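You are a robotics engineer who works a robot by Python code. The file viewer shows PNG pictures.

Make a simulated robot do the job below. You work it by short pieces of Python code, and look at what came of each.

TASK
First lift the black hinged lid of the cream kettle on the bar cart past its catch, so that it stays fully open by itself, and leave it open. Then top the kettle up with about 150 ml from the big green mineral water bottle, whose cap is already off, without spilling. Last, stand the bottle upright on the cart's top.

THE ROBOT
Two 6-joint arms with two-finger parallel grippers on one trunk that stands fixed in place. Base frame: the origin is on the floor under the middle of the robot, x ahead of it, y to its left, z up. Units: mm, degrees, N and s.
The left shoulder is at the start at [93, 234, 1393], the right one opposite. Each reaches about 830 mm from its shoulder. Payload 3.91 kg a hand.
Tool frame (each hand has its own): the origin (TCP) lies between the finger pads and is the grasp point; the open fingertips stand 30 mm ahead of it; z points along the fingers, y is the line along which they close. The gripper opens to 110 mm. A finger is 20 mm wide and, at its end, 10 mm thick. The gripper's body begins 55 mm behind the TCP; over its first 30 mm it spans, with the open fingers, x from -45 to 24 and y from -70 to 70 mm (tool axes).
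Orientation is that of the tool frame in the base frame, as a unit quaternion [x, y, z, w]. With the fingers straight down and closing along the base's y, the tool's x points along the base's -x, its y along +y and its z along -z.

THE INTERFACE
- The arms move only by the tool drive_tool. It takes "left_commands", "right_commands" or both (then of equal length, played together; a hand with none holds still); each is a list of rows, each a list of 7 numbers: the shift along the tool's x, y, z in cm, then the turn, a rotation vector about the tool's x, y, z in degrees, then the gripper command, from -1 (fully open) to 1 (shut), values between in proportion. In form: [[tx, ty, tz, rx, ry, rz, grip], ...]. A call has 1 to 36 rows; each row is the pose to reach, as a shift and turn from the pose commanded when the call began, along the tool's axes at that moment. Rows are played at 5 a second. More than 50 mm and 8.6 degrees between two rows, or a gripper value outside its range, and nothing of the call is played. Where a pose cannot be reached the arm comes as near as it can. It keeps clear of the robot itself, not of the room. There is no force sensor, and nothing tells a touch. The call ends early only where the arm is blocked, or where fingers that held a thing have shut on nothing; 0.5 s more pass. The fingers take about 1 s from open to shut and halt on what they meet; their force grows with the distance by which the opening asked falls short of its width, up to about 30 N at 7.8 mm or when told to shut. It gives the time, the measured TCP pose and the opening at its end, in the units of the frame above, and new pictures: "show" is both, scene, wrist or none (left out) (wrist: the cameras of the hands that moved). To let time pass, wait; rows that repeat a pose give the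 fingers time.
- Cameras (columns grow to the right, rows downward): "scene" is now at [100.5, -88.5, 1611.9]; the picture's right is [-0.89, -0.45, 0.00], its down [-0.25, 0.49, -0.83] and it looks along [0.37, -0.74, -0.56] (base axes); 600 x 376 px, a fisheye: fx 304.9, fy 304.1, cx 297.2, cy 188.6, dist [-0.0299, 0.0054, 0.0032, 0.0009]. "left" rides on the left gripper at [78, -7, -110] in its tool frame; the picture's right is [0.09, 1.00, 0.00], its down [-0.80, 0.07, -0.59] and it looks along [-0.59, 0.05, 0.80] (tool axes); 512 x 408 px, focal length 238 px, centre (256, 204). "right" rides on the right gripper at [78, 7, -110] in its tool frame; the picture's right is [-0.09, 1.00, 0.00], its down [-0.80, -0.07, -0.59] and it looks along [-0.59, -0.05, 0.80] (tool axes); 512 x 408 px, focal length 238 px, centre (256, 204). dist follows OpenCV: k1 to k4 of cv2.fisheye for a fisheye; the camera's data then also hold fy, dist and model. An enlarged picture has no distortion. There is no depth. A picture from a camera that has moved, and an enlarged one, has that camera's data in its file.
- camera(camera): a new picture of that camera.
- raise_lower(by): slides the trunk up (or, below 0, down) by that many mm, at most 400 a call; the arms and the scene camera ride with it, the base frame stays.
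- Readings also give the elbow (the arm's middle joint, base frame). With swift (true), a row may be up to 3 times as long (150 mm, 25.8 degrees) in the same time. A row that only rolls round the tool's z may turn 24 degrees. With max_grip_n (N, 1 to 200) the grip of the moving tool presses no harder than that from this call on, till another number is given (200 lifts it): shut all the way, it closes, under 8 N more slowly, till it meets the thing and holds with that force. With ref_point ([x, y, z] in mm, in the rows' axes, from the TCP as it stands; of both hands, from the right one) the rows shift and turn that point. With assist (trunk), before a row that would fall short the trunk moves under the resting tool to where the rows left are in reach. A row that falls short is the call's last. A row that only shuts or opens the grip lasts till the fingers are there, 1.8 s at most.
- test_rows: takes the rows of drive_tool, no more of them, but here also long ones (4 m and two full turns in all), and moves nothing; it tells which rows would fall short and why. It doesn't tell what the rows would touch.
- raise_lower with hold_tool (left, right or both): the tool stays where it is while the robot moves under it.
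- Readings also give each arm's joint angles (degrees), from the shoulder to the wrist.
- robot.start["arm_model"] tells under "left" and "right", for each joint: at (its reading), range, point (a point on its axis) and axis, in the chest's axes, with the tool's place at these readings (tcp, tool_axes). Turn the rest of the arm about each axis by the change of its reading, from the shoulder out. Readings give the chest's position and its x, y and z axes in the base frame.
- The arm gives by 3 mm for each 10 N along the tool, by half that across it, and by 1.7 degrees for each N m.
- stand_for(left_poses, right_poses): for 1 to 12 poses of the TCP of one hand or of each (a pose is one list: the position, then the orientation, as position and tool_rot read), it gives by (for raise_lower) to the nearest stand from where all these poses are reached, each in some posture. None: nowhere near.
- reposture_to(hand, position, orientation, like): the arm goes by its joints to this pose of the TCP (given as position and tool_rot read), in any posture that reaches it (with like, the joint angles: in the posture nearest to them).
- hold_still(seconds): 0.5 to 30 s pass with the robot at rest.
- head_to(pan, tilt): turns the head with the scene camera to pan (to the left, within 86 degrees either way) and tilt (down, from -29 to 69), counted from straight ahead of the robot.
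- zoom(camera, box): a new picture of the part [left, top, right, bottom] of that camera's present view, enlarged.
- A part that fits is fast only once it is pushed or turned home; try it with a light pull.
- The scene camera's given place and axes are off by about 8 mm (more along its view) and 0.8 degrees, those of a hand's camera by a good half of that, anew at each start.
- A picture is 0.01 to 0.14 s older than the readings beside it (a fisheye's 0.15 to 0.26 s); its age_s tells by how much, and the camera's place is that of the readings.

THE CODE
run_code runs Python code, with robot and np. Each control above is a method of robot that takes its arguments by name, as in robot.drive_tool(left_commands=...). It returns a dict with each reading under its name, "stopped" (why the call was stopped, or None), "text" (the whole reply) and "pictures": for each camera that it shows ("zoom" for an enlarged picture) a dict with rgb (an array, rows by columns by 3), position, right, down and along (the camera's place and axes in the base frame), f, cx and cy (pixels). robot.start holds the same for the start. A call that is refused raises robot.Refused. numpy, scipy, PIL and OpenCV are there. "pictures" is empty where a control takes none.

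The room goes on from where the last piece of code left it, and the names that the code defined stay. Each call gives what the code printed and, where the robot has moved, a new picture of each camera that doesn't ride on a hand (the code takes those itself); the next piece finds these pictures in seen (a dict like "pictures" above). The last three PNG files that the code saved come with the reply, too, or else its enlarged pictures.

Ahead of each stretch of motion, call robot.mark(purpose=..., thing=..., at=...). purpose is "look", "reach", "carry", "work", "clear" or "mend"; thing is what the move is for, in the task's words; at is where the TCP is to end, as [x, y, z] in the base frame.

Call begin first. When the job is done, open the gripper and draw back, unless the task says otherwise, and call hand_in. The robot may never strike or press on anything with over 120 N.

Request:
begin()

```text
The code runs in /workdir/runs/start0.
clock: 0.0
left_position: [640.8, 233.5, 1055.9]
left_tool_rot: [0.0, 1.0, 0.001, 0.0]
left_gripper_width: 110.0
left_joint angles: [46.4, 10.3, 0.0, 64.9, 12.3, -110.0, 7.3]
left_elbow: [360.1, 262.9, 1166.9]
right_position: [360.0, -371.7, 1301.3]
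right_tool_rot: [-0.001, 1.0, 0.0, 0.0]
right_gripper_width: 109.7
right_joint angles: [-8.6, 139.4, 0.0, 127.0, 128.5, -55.2, 26.2]
right_elbow: [128.6, -462.8, 1646.8]
trunk travel left (down, up): [-882.0, 58.0]
chest position: [5.6, -2.4, 1386.7]
chest axes: [[1.0, 0.0, -0.0039], [0.0, 1.0, 0.001], [0.0039, -0.001, 1.0]]
head pan, tilt: [-63.1, 33.6]
at 0 s; pictures: scene
```

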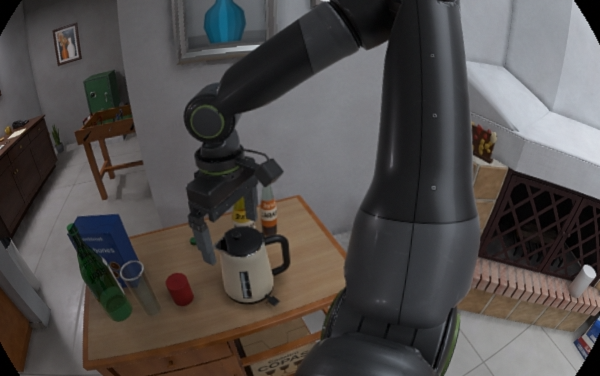

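```python
import json
s=robot.start
print({k:v for k,v in s.items() if k not in('pictures','text')})
print(s['pictures']['scene'].keys())
from PIL import Image
def save(p,n,sc=1):
    im=Image.fromarray(p['rgb']); 
    if sc!=1: im=im.resize((int(im.width*sc),int(im.height*sc)),Image.LANCZOS)
    im.save(n)
z=robot.zoom(camera='scene',box=[50,150,350,376]); print(z['text']); save(z['pictures']['zoom'],'a.png')
r=robot.camera(camera='right'); save(r['pictures']['right'],'b.png',2); print(r['text'])
l=robot.camera(camera='left'); save(l['pictures']['left'],'c.png',2)
```

```text
{'stopped': None, 'clock': 0.0, 'left_position': [640.8, 233.5, 1055.9], 'left_tool_rot': [0.0, 1.0, 0.001, 0.0], 'left_gripper_width': 110.0, 'left_joint angles': [46.4, 10.3, 0.0, 64.9, 12.3, -110.0, 7.3], 'left_elbow': [360.1, 262.9, 1166.9], 'right_position': [360.0, -371.7, 1301.3], 'right_tool_rot': [-0.001, 1.0, 0.0, 0.0], 'right_gripper_width': 109.7, 'right_joint angles': [-8.6, 139.4, 0.0, 127.0, 128.5, -55.2, 26.2], 'right_elbow': [128.6, -462.8, 1646.8], 'trunk travel left (down, up)': [-882.0, 58.0], 'chest position': [5.6, -2.4, 1386.7], 'chest axes': [[1.0, 0.0, -0.0039], [0.0, 1.0, 0.001], [0.0039, -0.001, 1.0]], 'head pan, tilt': [-63.1, 33.6], 'arm_model': {'left': {'at': [46.38, 10.3, 0.0, 64.85, 12.28, -109.96, 7.28], 'range': [[-66.0, 170.0], [-23.0, 147.0], [0.0, 0.0], [2.0, 144.0], [-164.0, 164.0], [-115.0, 115.0], [-172.0, 172.0]], 'point': [[74.6, 166.4, 0.3], [87.1, 235.0, 5.5], [163.2, 245.7, -66.0], [354.5, 267.1, -218.9], [448.1, 259.4, -204.9], [631.5, 236.1, -136.3], [631.9, 236.1, -191.3]], 'axis': [[0.001, -0.9692, -0.2464], [0.6871, -0.1784, 0.7043], [0.0, 0.0, 0.0], [-0.05, -0.9787, -0.1992], [-0.93, 0.1183, -0.3479], [-0.1262, -0.992, 0.0001], [-0.0068, 0.001, 1.0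]], 'slides': [False, False, False, False, False, False, False], 'tcp': [632.8, 235.9, -326.3], 'tool_axes': [[-1.0, -0.0005, -0.0068], [-0.0005, 1.0, -0.001], [0.0068, -0.001, -1.0]]}, 'right': {'at': [-8.64, 139.4, 0.0, 126.98, 128.51, -55.16, 26.17], 'range': [[-66.0, 170.0], [-23.0, 147.0], [0.0, 0.0], [2.0, 144.0], [-164.0, 164.0], [-115.0, 115.0], [-172.0, 172.0]], 'point': [[74.6, -163.6, 0.6], [72.0, -233.6, 0.9], [80.7, -302.0, 80.0], [120.9, -462.4, 261.9], [202.8, -439.7, 219.7], [348.8, -368.3, 107.9], [349.2, -368.4, 52.9]], 'axis': [[-0.001, -0.9687, 0.2483], [-0.9892, 0.0373, 0.1416], [0.0, 0.0, 0.0], [0.1204, 0.7575, 0.6416], [0.7401, 0.3622, -0.5666], [0.4427, -0.8966, 0.0052], [0.0075, -0.0021, -1.0]], 'slides': [False, False, False, False, False, False, False], 'tcp': [350.2, -368.7, -82.1], 'tool_axes': [[-1.0, -0.0019, -0.0075], [-0.0019, 1.0, -0.0021], [0.0075, -0.0021, -1.0]]}}}
dict_keys(['position', 'right', 'down', 'along', 'f', 'cx', 'cy', 'fy', 'dist', 'model', 'age_s', 'rgb'])
1.26 times; it has an f, cx and cy of its own
taken
at 0 s; pictures: a.png, b.png, c.png
```

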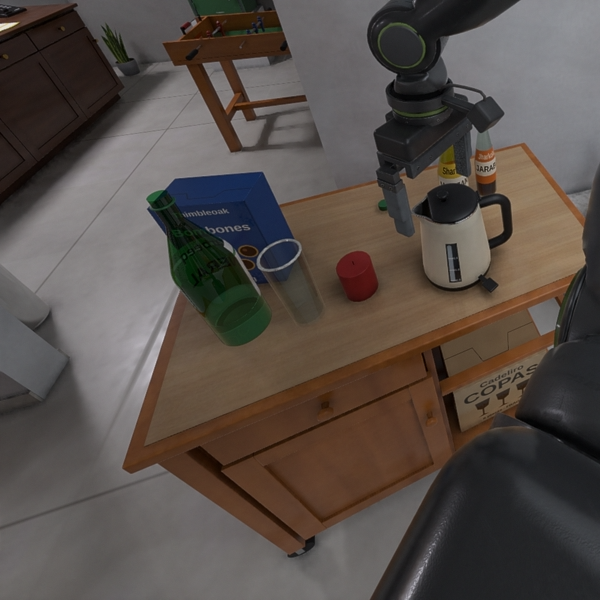

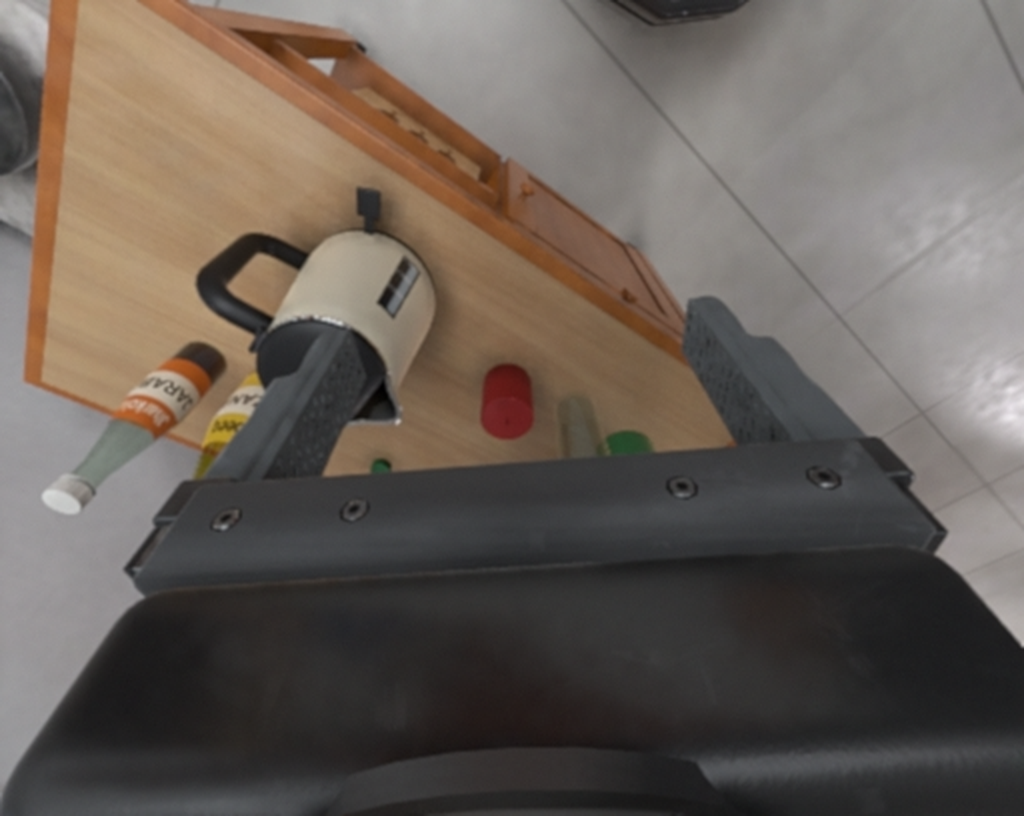

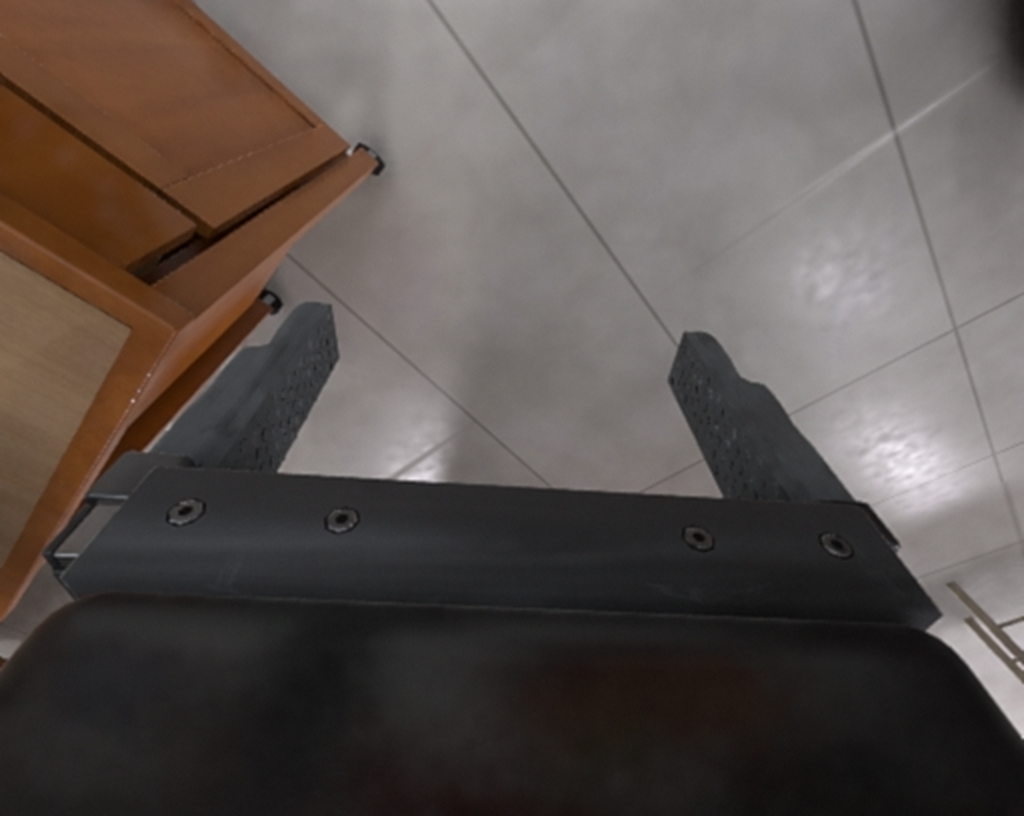

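```python
S0=robot.start['pictures']['scene']; R0=r['pictures']['right']; L0=l['pictures']['left']; Z0=z['pictures']['zoom']
def zoom(cam,box,n=None):
    p=robot.zoom(camera=cam,box=box)['pictures']['zoom']
    if n: save(p,n,1.6)
    return p
ZK=zoom('scene',[200,210,310,320],'a.png')
ZB=zoom('scene',[55,210,175,330],'b.png')
RK=zoom('right',[90,85,230,225],'c.png')
for p in (ZK,ZB,RK): print({k:v for k,v in p.items() if k!='rgb'},p['rgb'].shape)
```

```text
{'position': array([ 100.5,  -88.5, 1611.9]), 'right': array([-0.8916, -0.4528,  0.0031]), 'down': array([-0.254 ,  0.4945, -0.8312]), 'along': array([ 0.3748, -0.7419, -0.5559]), 'f': 1451.9, 'cx': 526.2, 'cy': -102.7, 'age_s': 0.176} (600, 600, 3)
{'position': array([ 100.5,  -88.5, 1611.9]), 'right': array([-0.8916, -0.4528,  0.0031]), 'down': array([-0.254 ,  0.4945, -0.8312]), 'along': array([ 0.3748, -0.7419, -0.5559]), 'f': 798.4, 'cx': 940.5, 'cy': -5.6, 'age_s': 0.176} (600, 600, 3)
{'position': array([ 282. , -366.6, 1411.7]), 'right': array([ 8.520e-02,  9.964e-01, -7.000e-04]), 'down': array([ 0.801 , -0.0682,  0.5947]), 'along': array([ 0.5925, -0.0512, -0.804 ]), 'f': 694.3, 'cx': 535.8, 'cy': 346.8, 'age_s': 0.025} (408, 512, 3)
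at 0 s; pictures: a.png, b.png, c.png
```

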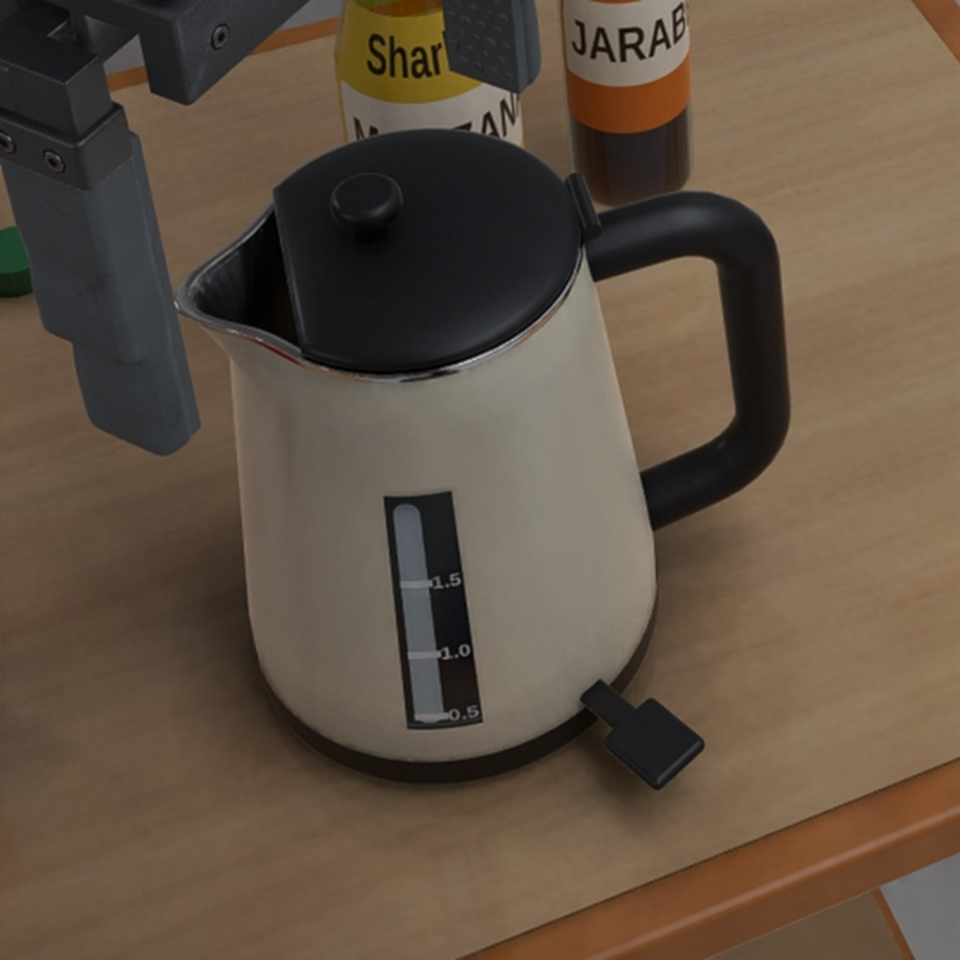

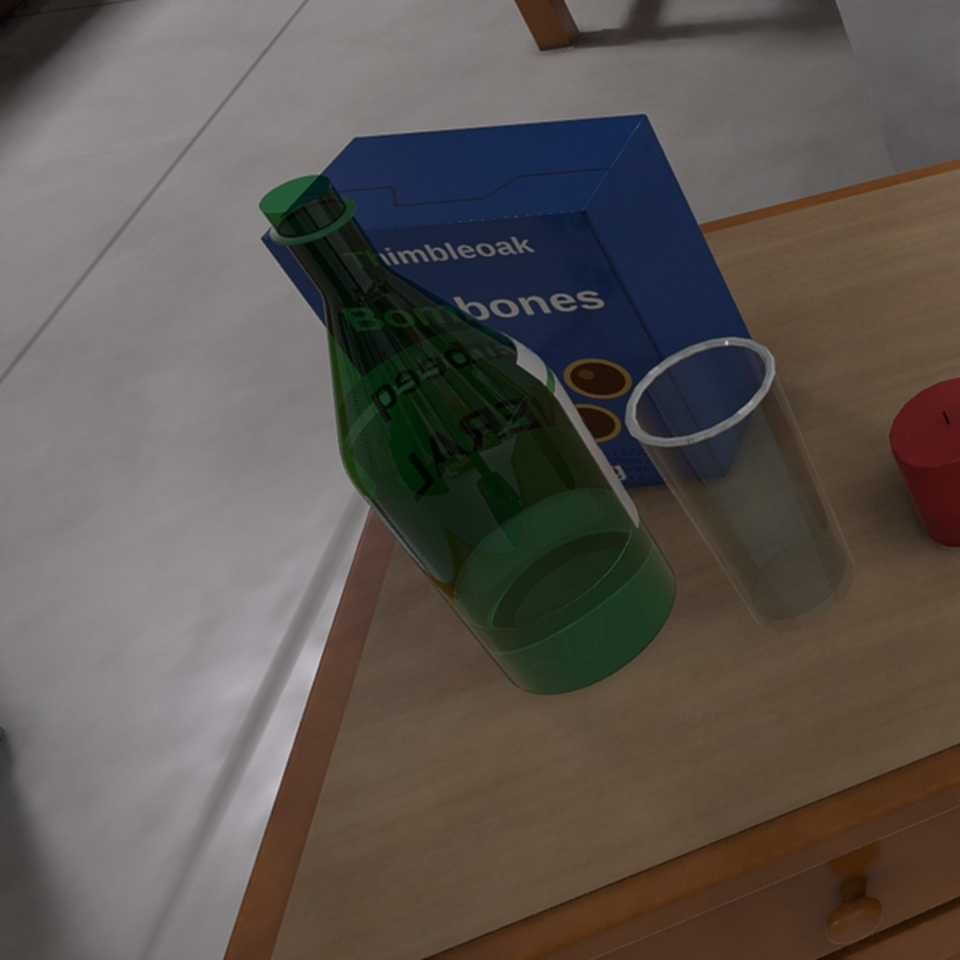

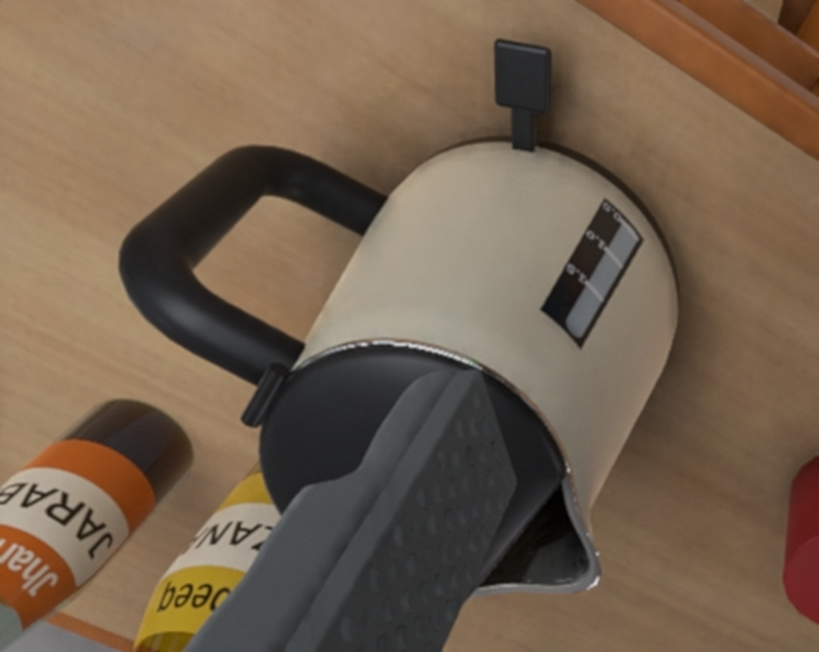

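```python
import cv2
from scipy.spatial.transform import Rotation as Rot, Slerp
from scipy.optimize import least_squares
np.set_printoptions(precision=1,suppress=True)
def ray(p,u,v,sc=1.0):
    u=(u+0.5)/sc-0.5; v=(v+0.5)/sc-0.5
    if 'dist' in p and p.get('model'):
        K=np.array([[p['f'],0,p['cx']],[0,p['fy'],p['cy']],[0,0,1]])
        x,y=cv2.fisheye.undistortPoints(np.array([[[u,v]]],float),K,np.array(p['dist']))[0,0]
    else: x=(u-p['cx'])/p['f']; y=(v-p['cy'])/p['f']
    d=np.array(p['along'])+x*np.array(p['right'])+y*np.array(p['down'])
    return np.array(p['position'],float),d/np.linalg.norm(d)
def proj(p,X,sc=1.0):
    X=np.atleast_2d(X)-np.array(p['position'])
    c=np.stack([X@np.array(p['right']),X@np.array(p['down']),X@np.array(p['along'])],1)
    if 'dist' in p and p.get('model'):
        K=np.array([[p['f'],0,p['cx']],[0,p['fy'],p['cy']],[0,0,1]])
        uv=cv2.fisheye.distortPoints((c[:,:2]/c[:,2:])[None],K,np.array(p['dist']))[0]
    else: uv=c[:,:2]/c[:,2:]*p['f']+[p['cx'],p['cy']]
    return (uv+0.5)*sc-0.5
def tri(*rays):
    A=np.zeros((3,3));b=np.zeros(3)
    for o,d in rays:
        M=np.eye(3)-np.outer(d,d);A+=M;b+=M@o
    X=np.linalg.solve(A,b)
    return X,[round(float(np.linalg.norm(np.cross(X-o,d))),1) for o,d in rays]
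def onz(rr,z):
    o,d=rr; return o+d*(z-o[2])/d[2]
pairs={'spout':((176,303),(598,583)),'lever':((655,738),(522,73)),'hingeN':((593,230),(276,370)),'hingeF':((574,182),(251,418)),
'wTL':((384,496),(581,347)),'wTR':((452,491),(541,309)),'wBL':((408,728),(643,239)),'wBR':((483,722),(606,198)),'lidN':((302,356),(564,470))}
for k,(a,b) in pairs.items(): print(k,*tri(ray(ZK,*a,1.6),ray(RK,*b,1.6)))
print('candle',*tri(ray(Z0,354,263),ray(R0,508,417,2)))
print('corner far',*tri(ray(Z0,524,143),ray(R0,25,381,2)))
print('corner near left',*tri(ray(Z0,122,467),ray(L0,176,330,2)))
print('knob drawer',*tri(ray(Z0,326,408),ray(R0,628,295,2)))
```

```text
spout [ 576.4 -508.9 1018.5] [0.8, 0.8]
lever [ 400.6 -536.2  848.1] [2.8, 2.8]
hingeN [ 468.2 -615.9 1009.4] [1.8, 1.8]
hingeF [ 488.9 -635.4 1008.9] [1.8, 1.8]
wTL [ 488.1 -505.3  967.2] [1.5, 1.5]
wTR [ 469.1 -518.6  966.3] [1.2, 1.2]
wBL [ 484.2 -495.   851.4] [1.9, 1.9]
wBR [ 460.7 -509.3  852.4] [1.4, 1.4]
lidN [ 520.6 -510.6 1015.7] [1.4, 1.4]
candle [ 663.6 -405.2  915. ] [1.8, 1.8]
corner far [  610.9 -1126.8   807.4] [5.9, 5.9]
corner near left [738.1   3.  859.4] [1.1, 1.1]
knob drawer [ 595.6 -213.9  721.9] [5.3, 5.3]
at 0 s; pictures: none, as the robot has not moved
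```

```python
ZL=zoom('scene',[215,215,275,265],'a.png')
RB=zoom('right',[220,130,380,250],'b.png')
LC=zoom('left',[0,60,200,320],'c.png')
for p in (ZL,RB,LC): print(p['f'],p['cx'],p['cy'],p['rgb'].shape)
```

```text
2238.2 699.3 -93.7 (600, 600, 3)
762.4 115.2 248.8 (408, 512, 3)
373.8 401.7 226.0 (408, 512, 3)
at 0 s; pictures: a.png, b.png, c.png
```

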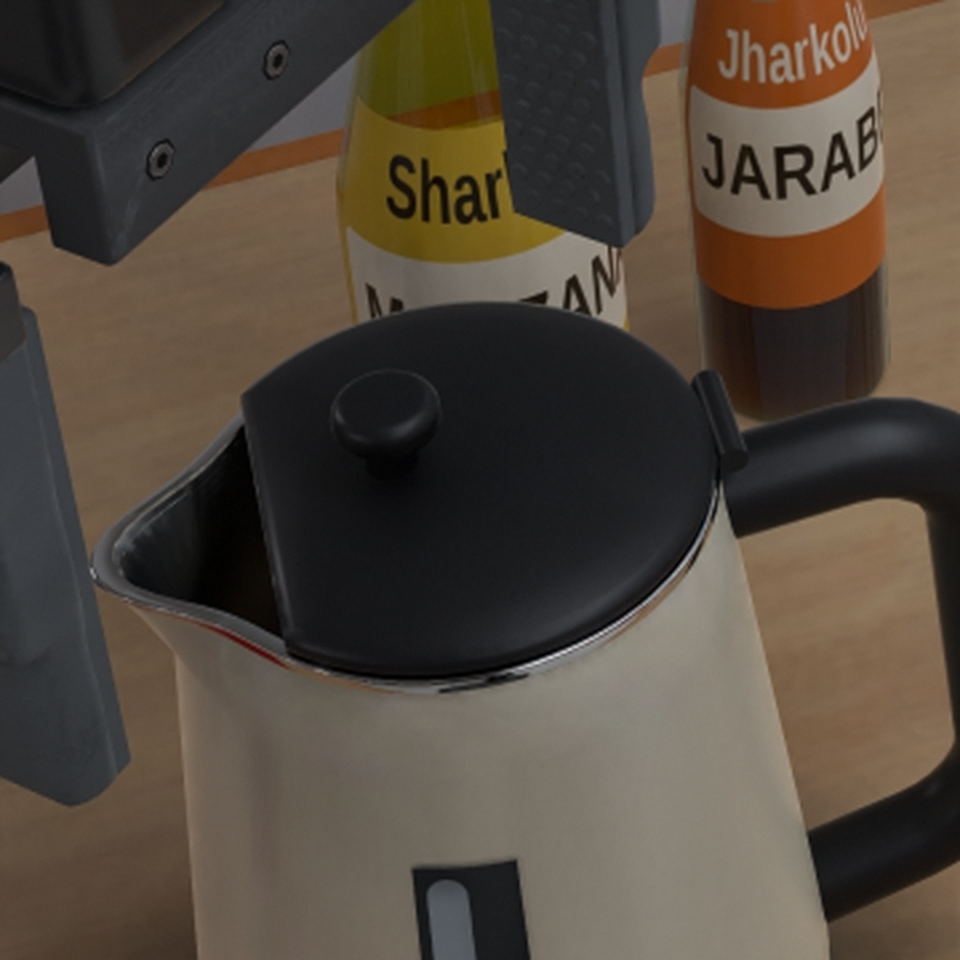

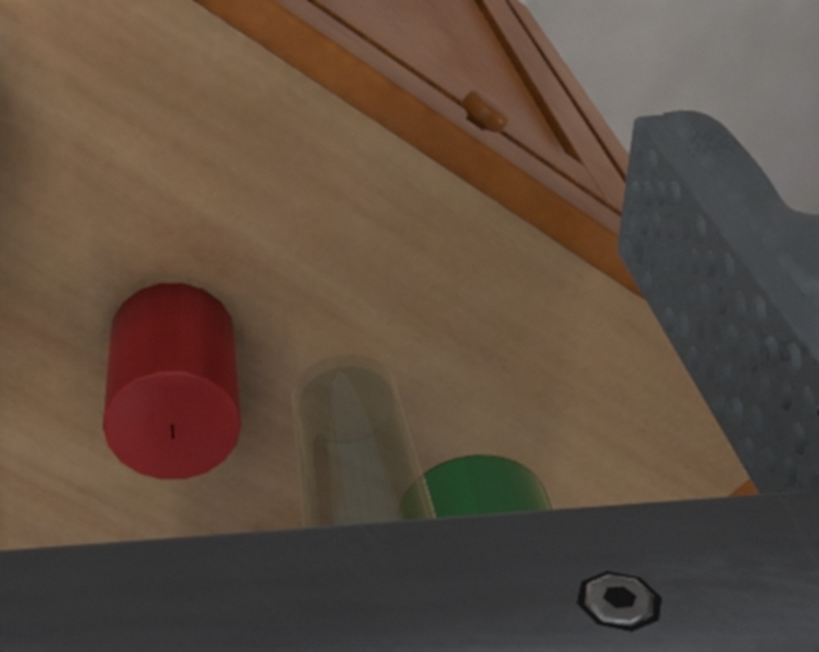

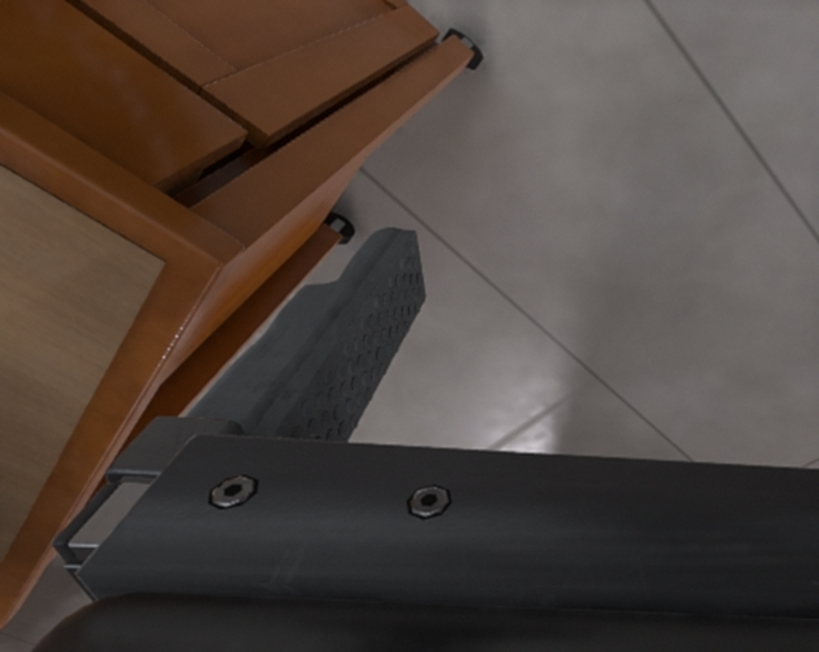

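```python
ZC=zoom('scene',[65,325,135,376],'a.png')
ZF=zoom('scene',[175,160,315,276],'b.png')
RC=zoom('right',[0,140,130,270],'c.png')
```

```text
at 0 s; pictures: a.png, b.png, c.png
```

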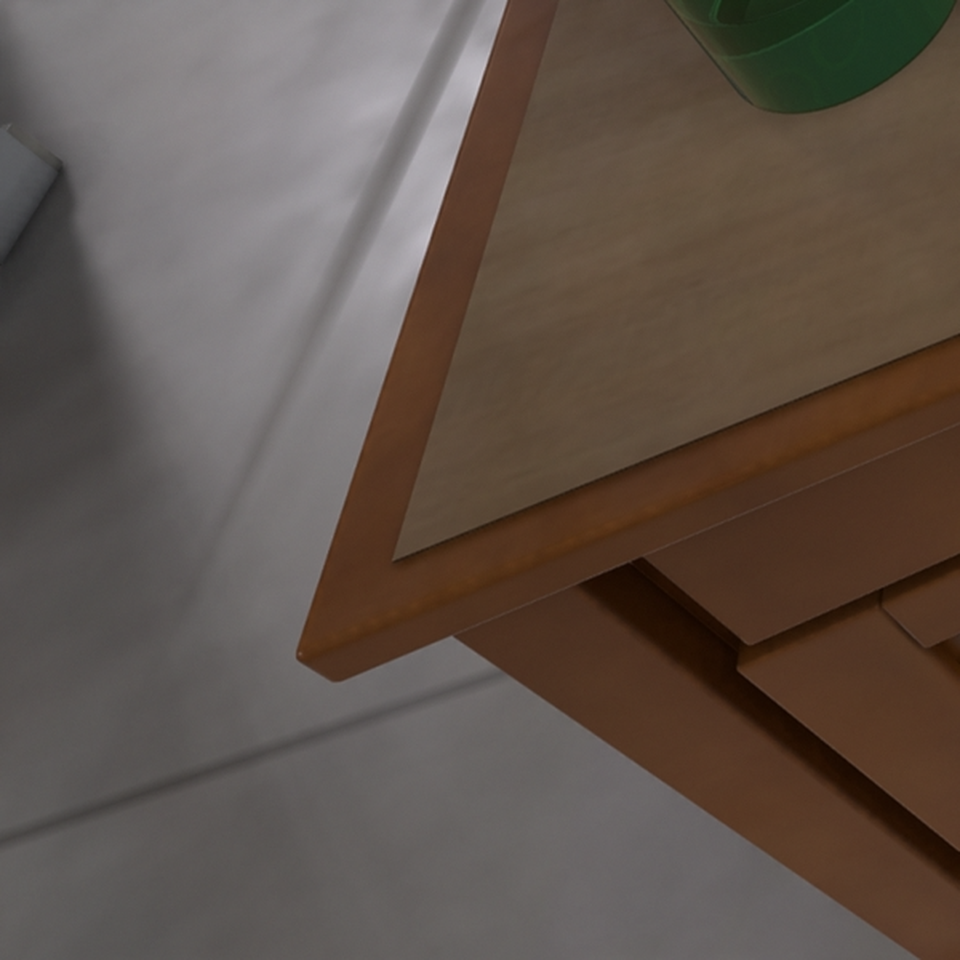

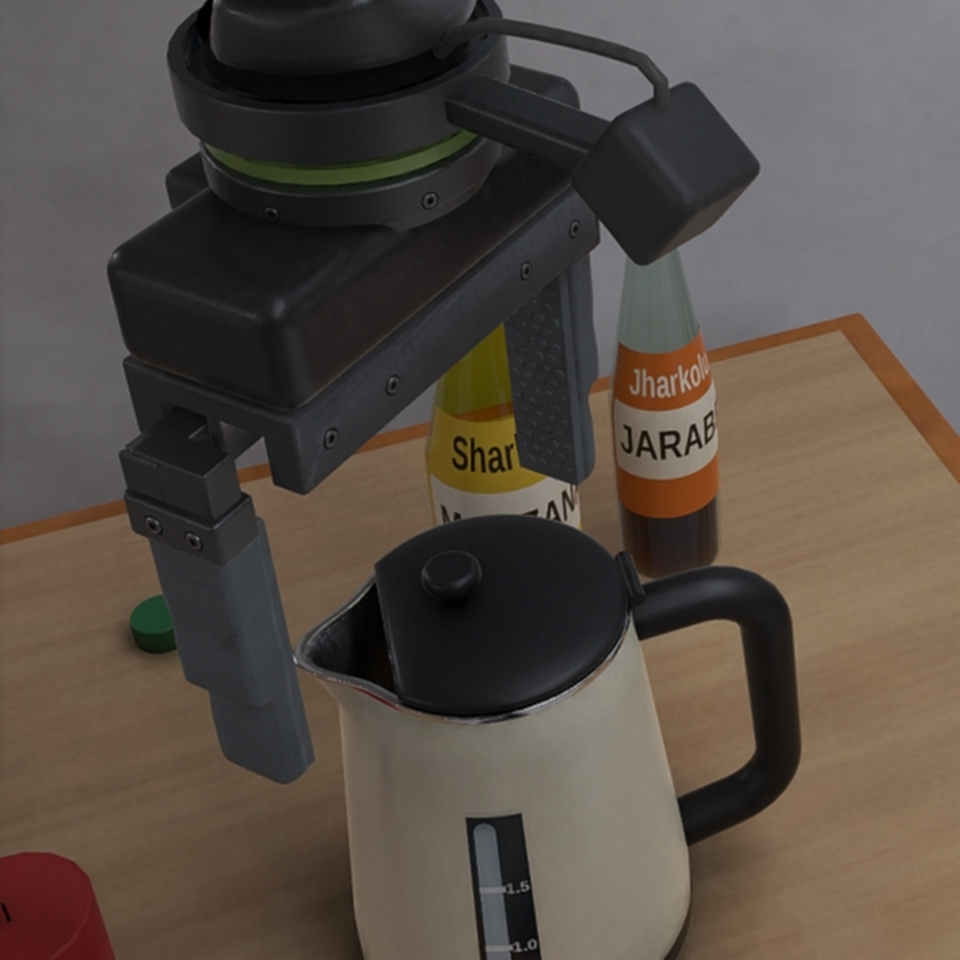

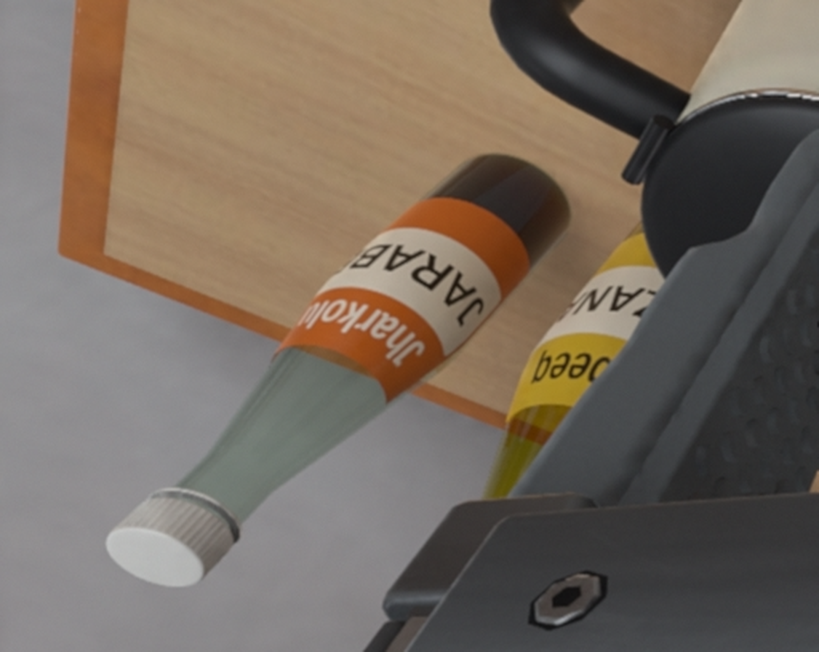

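```python
def corr(p,x):
    # x: dpos (cam axes), drot (deg, cam axes)
    M=np.stack([p['right'],p['down'],p['along']],1); U,_,Vt=np.linalg.svd(M); M=U@Vt
    q=dict(p); q['position']=np.array(p['position'])+M@x[:3]
    M2=M@Rot.from_rotvec(x[3:6],degrees=True).as_matrix()
    q['right'],q['down'],q['along']=M2.T
    return q
obs={k:[('s',ZK,a,1.6),('r',RK,b,1.6)] for k,(a,b) in pairs.items()}
obs['cFar']=[('s',ZF,(840,330),1.6),('r',RC,(104,254),1.6)]
obs['cNear']=[('s',ZC,(393,561),1.6),('l',LC,(165,263),1.6)]
obs['wick']=[('s',ZF,(7,921),1.6),('r',RB,(172,424),1.6)]
obs['dr']=[('s',ZC,(750,644),1.6),('l',LC,(247,133),1.6)]
st=robot.start
def pose(d,h): return np.array(d[h+'_position'],float),Rot.from_quat(d[h+'_tool_rot'])
PR,RR=pose(st,'right');PL,RL=pose(st,'left')
scr={'r':[(227,520),(355,510),(682,487),(824,477)],'s':[(575,229),(526,270),(393,385),(331,439)],'l':[(186,512),(342,520),(698,538),(836,545)]}
# points on the near inner edge, left inner edge, right inner edge, far inner edge
nearE=[('s',ZC,(959,335),1.6),('s',ZK,(458,959),1.6),('s',ZK,(959,756),1.6),('r',RB,(195,1),1.6),('r',RB,(640,296),1.6),('l',LC,(0,166),1.6),('r',RK,(577,1),1.6),('r',RK,(818,161),1.6)]
leftE=[('s',ZC,(558,2),1.6),('l',LC,(1,583),1.6)]
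rightE=[('s',ZF,(959,482),1.6),('r',RC,(128,1),1.6)]
farE=[('s',ZF,(1,543),1.6),('r',RC,(500,410),1.6),('s',ZB,(706,234),1.6)]
def ba(verbose=True):
    keys=list(obs)
    X0=np.concatenate([tri(*[ray(p,*uv,sc) for c,p,uv,sc in obs[k]])[0] for k in keys])
    x0=np.concatenate([np.zeros(18),[24,55,30,-65],[np.radians(-125)],X0])
    def res(x):
        C={'s':x[:6],'r':x[6:12],'l':x[12:18]}; out=[]
        out+=list(x[:3]/np.array([5,5,8]))+list(x[3:6]/0.5)
        for i in (6,12): out+=list(x[i:i+3]/np.array([3,3,4]))+list(x[i+3:i+6]/0.3)
        def e(c,p,uv,sc,X,sg=1.0): return list((proj(corr(p,C[c]),X,sc)[0]-uv)/(sc*1.3*sg))
        X=dict(zip(keys,x[23:].reshape(-1,3)))
        for k in keys:
            for c,p,uv,sc in obs[k]: out+=e(c,p,uv,sc,X[k],2 if k in('spout','hingeN','hingeF','lever','lidN','dr') else 1)
        cx,a,b,cz=x[18:22]
        for j,y in enumerate([-a,-b,b,a]):
            t=np.array([cx,y,cz])
            out+=e('r',R0,scr['r'][j],2,PR+RR.apply(t),.5)+e('l',L0,scr['l'][j],2,PL+RL.apply(t),.5)+e('s',ZF,scr['s'][j],1.6,PR+RR.apply(t),1.5)
        out+=e('s',ZF,(548,477),1.6,PR+RR.apply([0,-55,30]),3)
        zt=X['cNear'][2]; out.append((X['cFar'][2]-zt)/0.5)
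        u=np.array([np.cos(x[22]),np.sin(x[22]),0]); n=np.array([-u[1],u[0],0])
        for E,o,nn in((nearE,X['cNear'],n),(leftE,X['cNear'],u),(rightE,X['cFar'],u),(farE,X['cFar'],n)):
            for c,p,uv,sc in E: out.append((onz(ray(corr(p,C[c]),*uv,sc),zt)-o)@nn/1.5)
        return np.array(out)
    so=least_squares(res,x0,loss='soft_l1'); x=so.x
    X=dict(zip(keys,x[23:].reshape(-1,3)))
    if verbose:
        print('cost',so.cost,len(so.fun)); print(np.round(x[:18].reshape(3,6),2).tolist(),x[18:22],np.degrees(x[22]))
        for k in keys: print(k,X[k])
        print(so.fun)
    return {'s':x[:6],'r':x[6:12],'l':x[12:18]},X
C,X=ba()
```

```text
cost 7.589532802256863 112
[[2.34, -5.41, 4.17, 0.12, 0.08, -0.14], [-0.9, 2.22, -2.3, 0.08, 0.06, 0.47], [0.07, -0.76, 3.83, -0.08, -0.07, 0.41]] [ 23.4  45.8  25.1 -63.1] -128.74365978191258
spout [ 557.2 -500.6 1044.9]
lever [ 391.4 -527.4  879.3]
hingeN [ 450.  -595.8 1044.6]
hingeF [ 467.3 -611.2 1047.6]
wTL [ 474.  -497.2  995.6]
wTR [ 455.5 -509.5  995.3]
wBL [ 471.  -487.9  883.3]
wBR [ 448.3 -501.4  884.6]
lidN [ 504.  -501.7 1043.2]
cFar [  588.  -1057.6   849.4]
cNear [745.8 -33.3 849.3]
wick [ 655.  -405.6  928.8]
dr [725.7 -73.4 670.6]
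[ 0.5 -1.1  0.5  0.2  0.2 -0.3 -0.3  0.7 -0.6  0.3  0.2  1.6  0.  -0.3
  1.  -0.3 -0.2  1.4 -0.3 -0.2 -0.1 -0.5  0.1 -0.   0.1  0.1  0.1  0.
  0.1  0.1  0.2  0.   0.1  0.2  0.3  0.1  0.1  0.3 -0.4 -0.1 -0.2 -0.4
  0.   0.   0.   0.  -0.6 -0.1 -0.4 -0.6  0.4  0.2  0.2  0.5  0.3 -0.2
  0.2 -0.1  0.1  0.4  0.5  0.2  0.1  0.   0.   0.1  0.   0.  -0.   0.1
 -0.1 -1.   0.4  0.   0.2 -0.1  0.1 -0.1 -0.4 -0.1  0.3  0.2  0.1  0.4
 -0.5 -0.  -0.   0.  -0.1  0.6  0.5  0.1 -0.2 -0.1 -0.1 -0.3  0.  -0.4
 -0.4 -0.2  0.   0.2 -0.  -0.1  0.1 -0.1 -1.   0.1  0.   1.3 -0.4 -0.6]
at 0 s; pictures: none, as the robot has not moved
```

```python
ZT=850.
cs=lambda p:corr(p,C['s']); cr=lambda p:corr(p,C['r']); cl=lambda p:corr(p,C['l'])
def circ(P):
    P=np.array(P)[:,:2]; A=np.c_[2*P,np.ones(len(P))]; s=np.linalg.lstsq(A,(P**2).sum(1),rcond=None)[0]
    r=np.sqrt(s[2]+s[0]**2+s[1]**2); return s[:2],round(r,1),np.linalg.norm(P-s[:2],axis=1)-r
print('kettle base',circ([onz(ray(cs(ZK),*a,1.6),ZT) for a in [(275,718),(310,750),(370,777),(440,784),(520,771),(570,742),(630,683)]]))
for zz in (1035,1040,1045,1050):
  print('lid',zz,circ([onz(ray(cs(ZL),*a,1.6),zz) for a in [(243,397),(300,353),(380,316),(480,301),(580,316),(660,364),(718,480),(690,555),(620,620),(520,665),(420,677),(330,667),(288,650)]]))
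print('bottle base',circ([onz(ray(cs(ZB),*a,1.6),ZT) for a in [(520,688),(550,695),(590,687),(630,665),(660,633),(675,595)]]+[onz(ray(cr(RB),*a,1.6),ZT) for a in [(404,497),(430,470),(478,455),(520,465),(545,490)]]))
print('glass base',circ([onz(ray(cs(ZB),*a,1.6),ZT) for a in [(760,624),(790,630),(830,610),(854,575)]]+[onz(ray(cr(RB),*a,1.6),ZT) for a in [(293,395),(310,367),(342,355),(380,365),(397,390)]]))
print('box base',[onz(ray(cs(ZB),*a,1.6),ZT) for a in [(725,477),(630,489)]])
for zz in (1050,1070,1090,1110): print('box top',zz,[onz(ray(cs(ZB),*a,1.6),zz)[:2] for a in [(587,210),(645,114),(355,138),(261,238)]])
for zz in (980,1000,1020): print('glass top',zz,circ([onz(ray(cs(ZB),*a,1.6),zz) for a in [(626,415),(650,372),(700,343),(745,339),(775,365),(750,412),(700,441),(650,445)]]))
for zz in (1120,1140,1160,1180): print('mouth',zz,circ([onz(ray(cs(ZB),*a,1.6),zz) for a in [(259,206),(275,187),(300,177),(322,176),(330,182),(315,199),(290,210),(268,213)]]))
ZN=zoom('scene',[58,215,98,255],'a.png')
ZW=zoom('scene',[85,270,140,325],'b.png')
ZM=zoom('scene',[65,235,125,295],'c.png')
```

```text
kettle base (array([ 503.6, -560.4]), np.float64(79.9), array([ 0.4, -0.2, -0.4, -0.5,  1.1, -0.2, -0.3]))
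lid 1035 (array([ 510. , -568.3]), np.float64(61.2), array([-0.6, -0. ,  1.3,  1.1, -0.2, -2.4, -0.2,  0.6,  0.7,  0.9, -0. ,
       -0.3, -1. ]))
lid 1040 (array([ 506.4, -564.3]), np.float64(60.7), array([-0.6, -0. ,  1.3,  1.1, -0.2, -2.4, -0.2,  0.6,  0.7,  0.9, -0. ,
       -0.3, -1. ]))
lid 1045 (array([ 502.9, -560.2]), np.float64(60.1), array([-0.6, -0. ,  1.3,  1.1, -0.2, -2.4, -0.2,  0.6,  0.7,  0.9, -0. ,
       -0.3, -1. ]))
lid 1050 (array([ 499.4, -556.1]), np.float64(59.6), array([-0.6, -0. ,  1.3,  1.1, -0.2, -2.3, -0.2,  0.6,  0.7,  0.8, -0. ,
       -0.3, -1. ]))
bottle base (array([ 797.9, -234.2]), np.float64(43.9), array([-0.1, -0.5,  0.4,  1.7,  1.4,  1.1, -0.3, -1.6, -1.8, -1.9,  1.4]))
glass base (array([ 705.3, -311. ]), np.float64(30.0), array([-0. ,  0.8,  0.3,  0.5, -0.2, -0. , -0.4, -1. ,  0.1]))
box base [array([ 819.2, -340. ,  850. ]), array([ 867.8, -304.6,  850. ])]
box top 1050 [array([ 882.8, -364. ]), array([ 940.9, -441.3]), array([1089.2, -335.8]), array([1035. , -257.7])]
box top 1070 [array([ 855.1, -354.5]), array([ 911.1, -429. ]), array([1054.2, -327.3]), array([1001.9, -252. ])]
box top 1090 [array([ 827.4, -344.9]), array([ 881.4, -416.8]), array([1019.2, -318.8]), array([ 968.8, -246.2])]
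box top 1110 [array([ 799.7, -335.4]), array([ 851.6, -404.5]), array([ 984.2, -310.3]), array([ 935.7, -240.5])]
glass top 980 (array([ 764.6, -332.1]), np.float64(40.5), array([-0.8,  0.3,  0.7, -0.5, -0.3,  0.1,  0.4,  0.1]))
glass top 1000 (array([ 743.7, -324.6]), np.float64(39.3), array([-0.7,  0.3,  0.7, -0.5, -0.3,  0.1,  0.4,  0.1]))
glass top 1020 (array([ 722.8, -317.2]), np.float64(38.0), array([-0.7,  0.2,  0.6, -0.4, -0.3,  0.1,  0.4,  0.1]))
mouth 1120 (array([ 943.4, -264.2]), np.float64(15.6), array([-0.3,  0.3, -0. , -0.4,  0.3,  0. , -0.1,  0.2]))
mouth 1140 (array([ 909.3, -257.4]), np.float64(14.9), array([-0.3,  0.3, -0. , -0.4,  0.3,  0. , -0.1,  0.2]))
mouth 1160 (array([ 875.2, -250.6]), np.float64(14.3), array([-0.2,  0.2, -0. , -0.3,  0.3,  0. , -0.1,  0.2]))
mouth 1180 (array([ 841.1, -243.7]), np.float64(13.7), array([-0.2,  0.2, -0. , -0.3,  0.3,  0. , -0.1,  0.2]))
at 0 s; pictures: a.png, b.png, c.png
```

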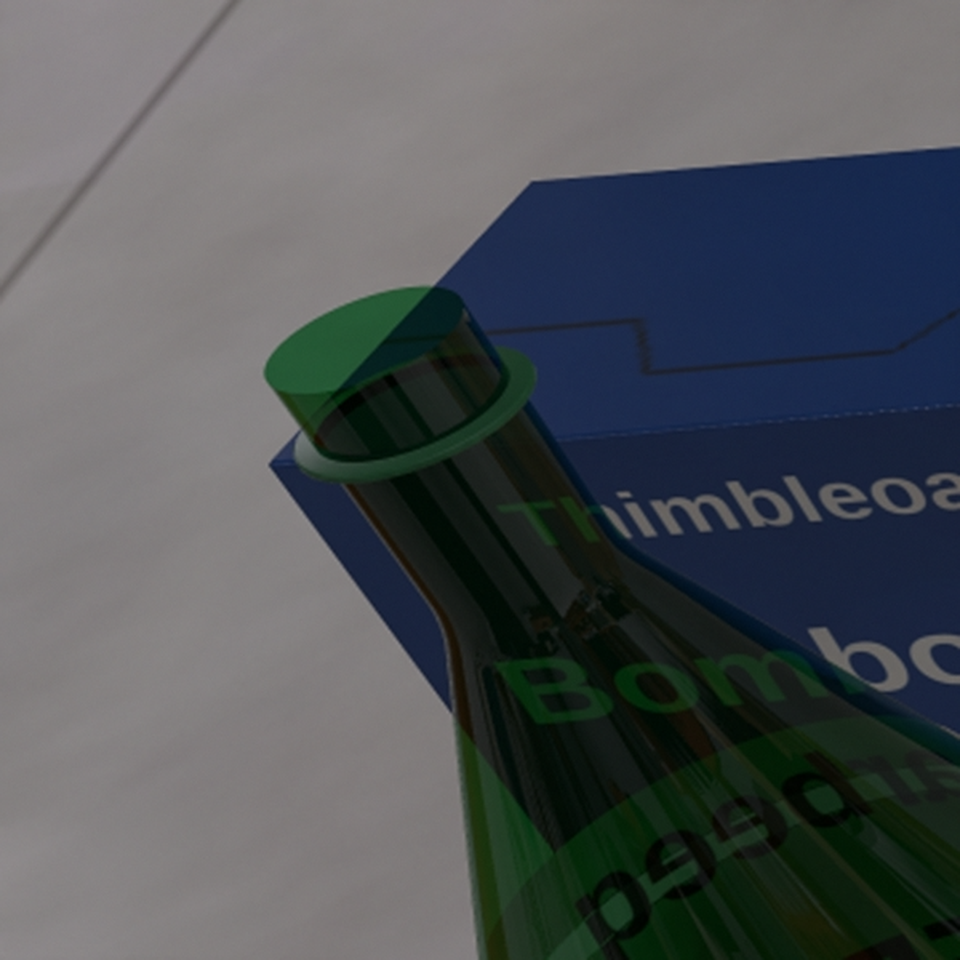

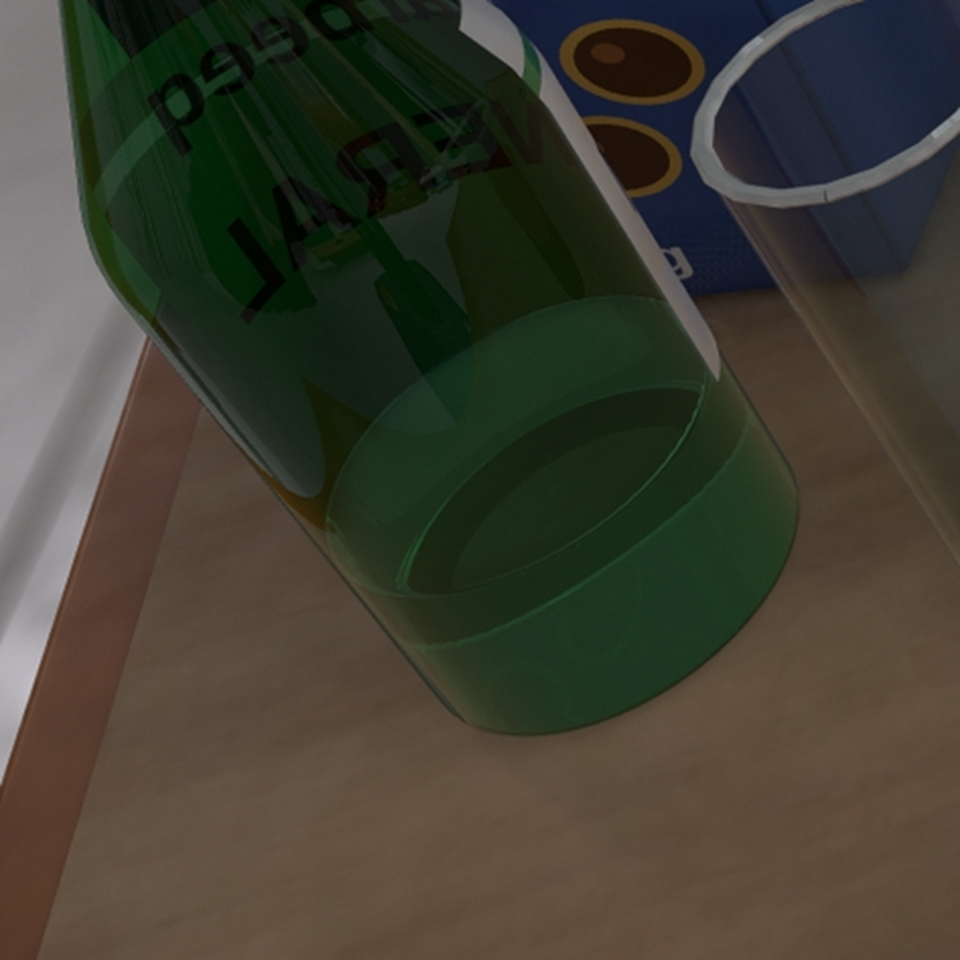

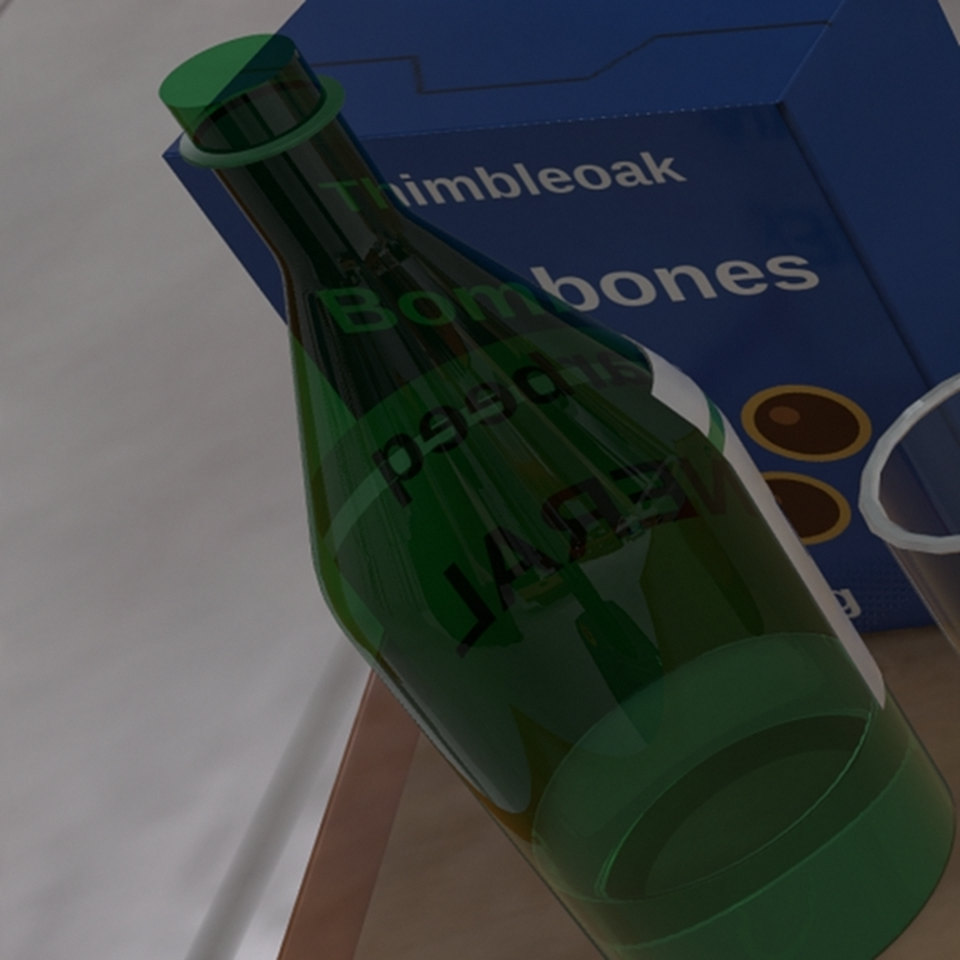

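```python
from PIL import ImageDraw
def overlay(p,curves,n,sc=1.6,gam=0.6,pts=None):
    im=Image.fromarray((255*(p['rgb']/255.)**gam).astype(np.uint8)); im=im.resize((int(im.width*sc),int(im.height*sc)),Image.LANCZOS)
    d=ImageDraw.Draw(im)
    for cv,col in curves:
        cv=np.atleast_2d(cv)
        for (u,v),Xp in zip(proj(p,cv,sc),cv):
            if (Xp-p['position'])@p['along']>1: d.ellipse([u-1,v-1,u+1,v+1],fill=col)
    im.save(n)
def ring(c,r,z,n=60): t=np.linspace(0,2*np.pi,n,endpoint=False); return np.c_[c[0]+r*np.cos(t),c[1]+r*np.sin(t),np.full(n,z)]
sil=[(ZN,a) for a in [(290,417),(345,490),(390,550),(430,603),(446,650),(455,730),(470,880),(478,950),(480,326),(530,410),(570,470),(610,530),(650,563),(750,620),(850,677),(950,730)]]+\
[(ZW,a) for a in [(62,5),(72,130),(78,200),(90,250),(115,295),(160,350),(250,462),(330,560),(400,645),(450,705),(790,472),(750,412),(700,315),(640,215),(580,118),(540,57),(497,5)]]
bc=np.array([797.9,-234.2])
def axd(rr,c):
    o,d=rr; t=((c-o[:2])@d[:2])/(d[:2]@d[:2]); Xp=o+t*d; return round(float(np.cross(np.r_[d[:2]/np.linalg.norm(d[:2]),0],np.r_[Xp[:2]-c,0])[2]),1),round(Xp[2]-ZT,1)
for p,a in sil: print(a,axd(ray(cs(p),*a,1.6),bc))
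mouth=[(265,372),(285,338),(330,309),(380,291),(425,286),(460,296),(462,318),(420,357),(370,380),(320,393),(280,390)]
for zz in (1195,1200,1205,1210): print(zz,circ([onz(ray(cs(ZN),*a,1.6),zz) for a in mouth]))
wat=[(327,520),(345,465),(420,380),(500,328),(600,297),(660,302),(703,345),(697,420),(640,490),(560,550),(480,585),(410,597),(350,575)]
for zz in (900,910,920,930,940): print('w',zz,circ([onz(ray(cs(ZW),*a,1.6),zz) for a in wat]))
overlay(cs(ZW),[(ring(bc,44,850),'red')],'a.png')
```

```text
(290, 417) (12.1, np.float64(347.6))
(345, 490) (11.9, np.float64(330.8))
(390, 550) (11.8, np.float64(316.6))
(430, 603) (11.6, np.float64(303.7))
(446, 650) (13.5, np.float64(293.8))
(455, 730) (18.6, np.float64(278.4))
(470, 880) (28.7, np.float64(249.1))
(478, 950) (33.5, np.float64(235.1))
(480, 326) (-14.0, np.float64(349.0))
(530, 410) (-13.3, np.float64(330.1))
(570, 470) (-13.3, np.float64(315.9))
(610, 530) (-13.2, np.float64(301.4))
(650, 563) (-15.2, np.float64(291.6))
(750, 620) (-22.4, np.float64(271.4))
(850, 677) (-30.0, np.float64(250.2))
(950, 730) (-38.2, np.float64(229.0))
(62, 5) (21.6, np.float64(268.1))
(72, 130) (33.1, np.float64(236.2))
(78, 200) (39.7, np.float64(218.0))
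(90, 250) (43.4, np.float64(203.6))
(115, 295) (44.9, np.float64(188.1))
(160, 350) (44.7, np.float64(166.2))
(250, 462) (44.6, np.float64(119.2))
(330, 560) (44.4, np.float64(74.7))
(400, 645) (44.0, np.float64(33.2))
(450, 705) (43.7, np.float64(2.2))
(790, 472) (-46.2, np.float64(1.1))
(750, 412) (-45.6, np.float64(32.1))
(700, 315) (-47.4, np.float64(76.6))
(640, 215) (-47.5, np.float64(121.4))
(580, 118) (-47.4, np.float64(162.4))
(540, 57) (-46.9, np.float64(187.3))
(497, 5) (-45.0, np.float64(209.0))
1195 (array([ 815.3, -238.8]), np.float64(13.4), array([-0.3,  0.1,  0.3,  0.2, -0.3, -0.2,  0.1,  0.1, -0. ,  0.2, -0.1]))
1200 (array([ 806.8, -237.1]), np.float64(13.3), array([-0.3,  0.1,  0.3,  0.2, -0.3, -0.2,  0.1,  0.1, -0. ,  0.2, -0.1]))
1205 (array([ 798.3, -235.4]), np.float64(13.1), array([-0.3,  0.1,  0.3,  0.2, -0.3, -0.2,  0.1,  0.1, -0. ,  0.2, -0.1]))
1210 (array([ 789.8, -233.7]), np.float64(13.0), array([-0.3,  0.1,  0.3,  0.2, -0.3, -0.2,  0.1,  0.1, -0. ,  0.2, -0.1]))
w 900 (array([ 818.6, -239.3]), np.float64(45.5), array([ 0.2, -0.1, -0.7, -0.2,  0.4,  0.4, -0.3,  0.7, -0.7, -0.6, -0.1,
        0.8,  0.1]))
w 910 (array([ 808.5, -237.2]), np.float64(44.9), array([ 0.2, -0.1, -0.7, -0.2,  0.4,  0.4, -0.3,  0.7, -0.7, -0.6, -0.1,
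        0.7,  0.1]))
w 920 (array([ 798.5, -235.2]), np.float64(44.2), array([ 0.2, -0.1, -0.7, -0.2,  0.4,  0.4, -0.3,  0.7, -0.7, -0.6, -0.1,
        0.7,  0.1]))
w 930 (array([ 788.4, -233.2]), np.float64(43.6), array([ 0.2, -0.1, -0.7, -0.2,  0.4,  0.4, -0.3,  0.6, -0.7, -0.6, -0.1,
        0.7,  0.1]))
w 940 (array([ 778.4, -231.2]), np.float64(43.0), array([ 0.2, -0.1, -0.7, -0.2,  0.4,  0.4, -0.3,  0.6, -0.6, -0.5, -0.1,
        0.7,  0.1]))
at 0 s; pictures: a.png
```

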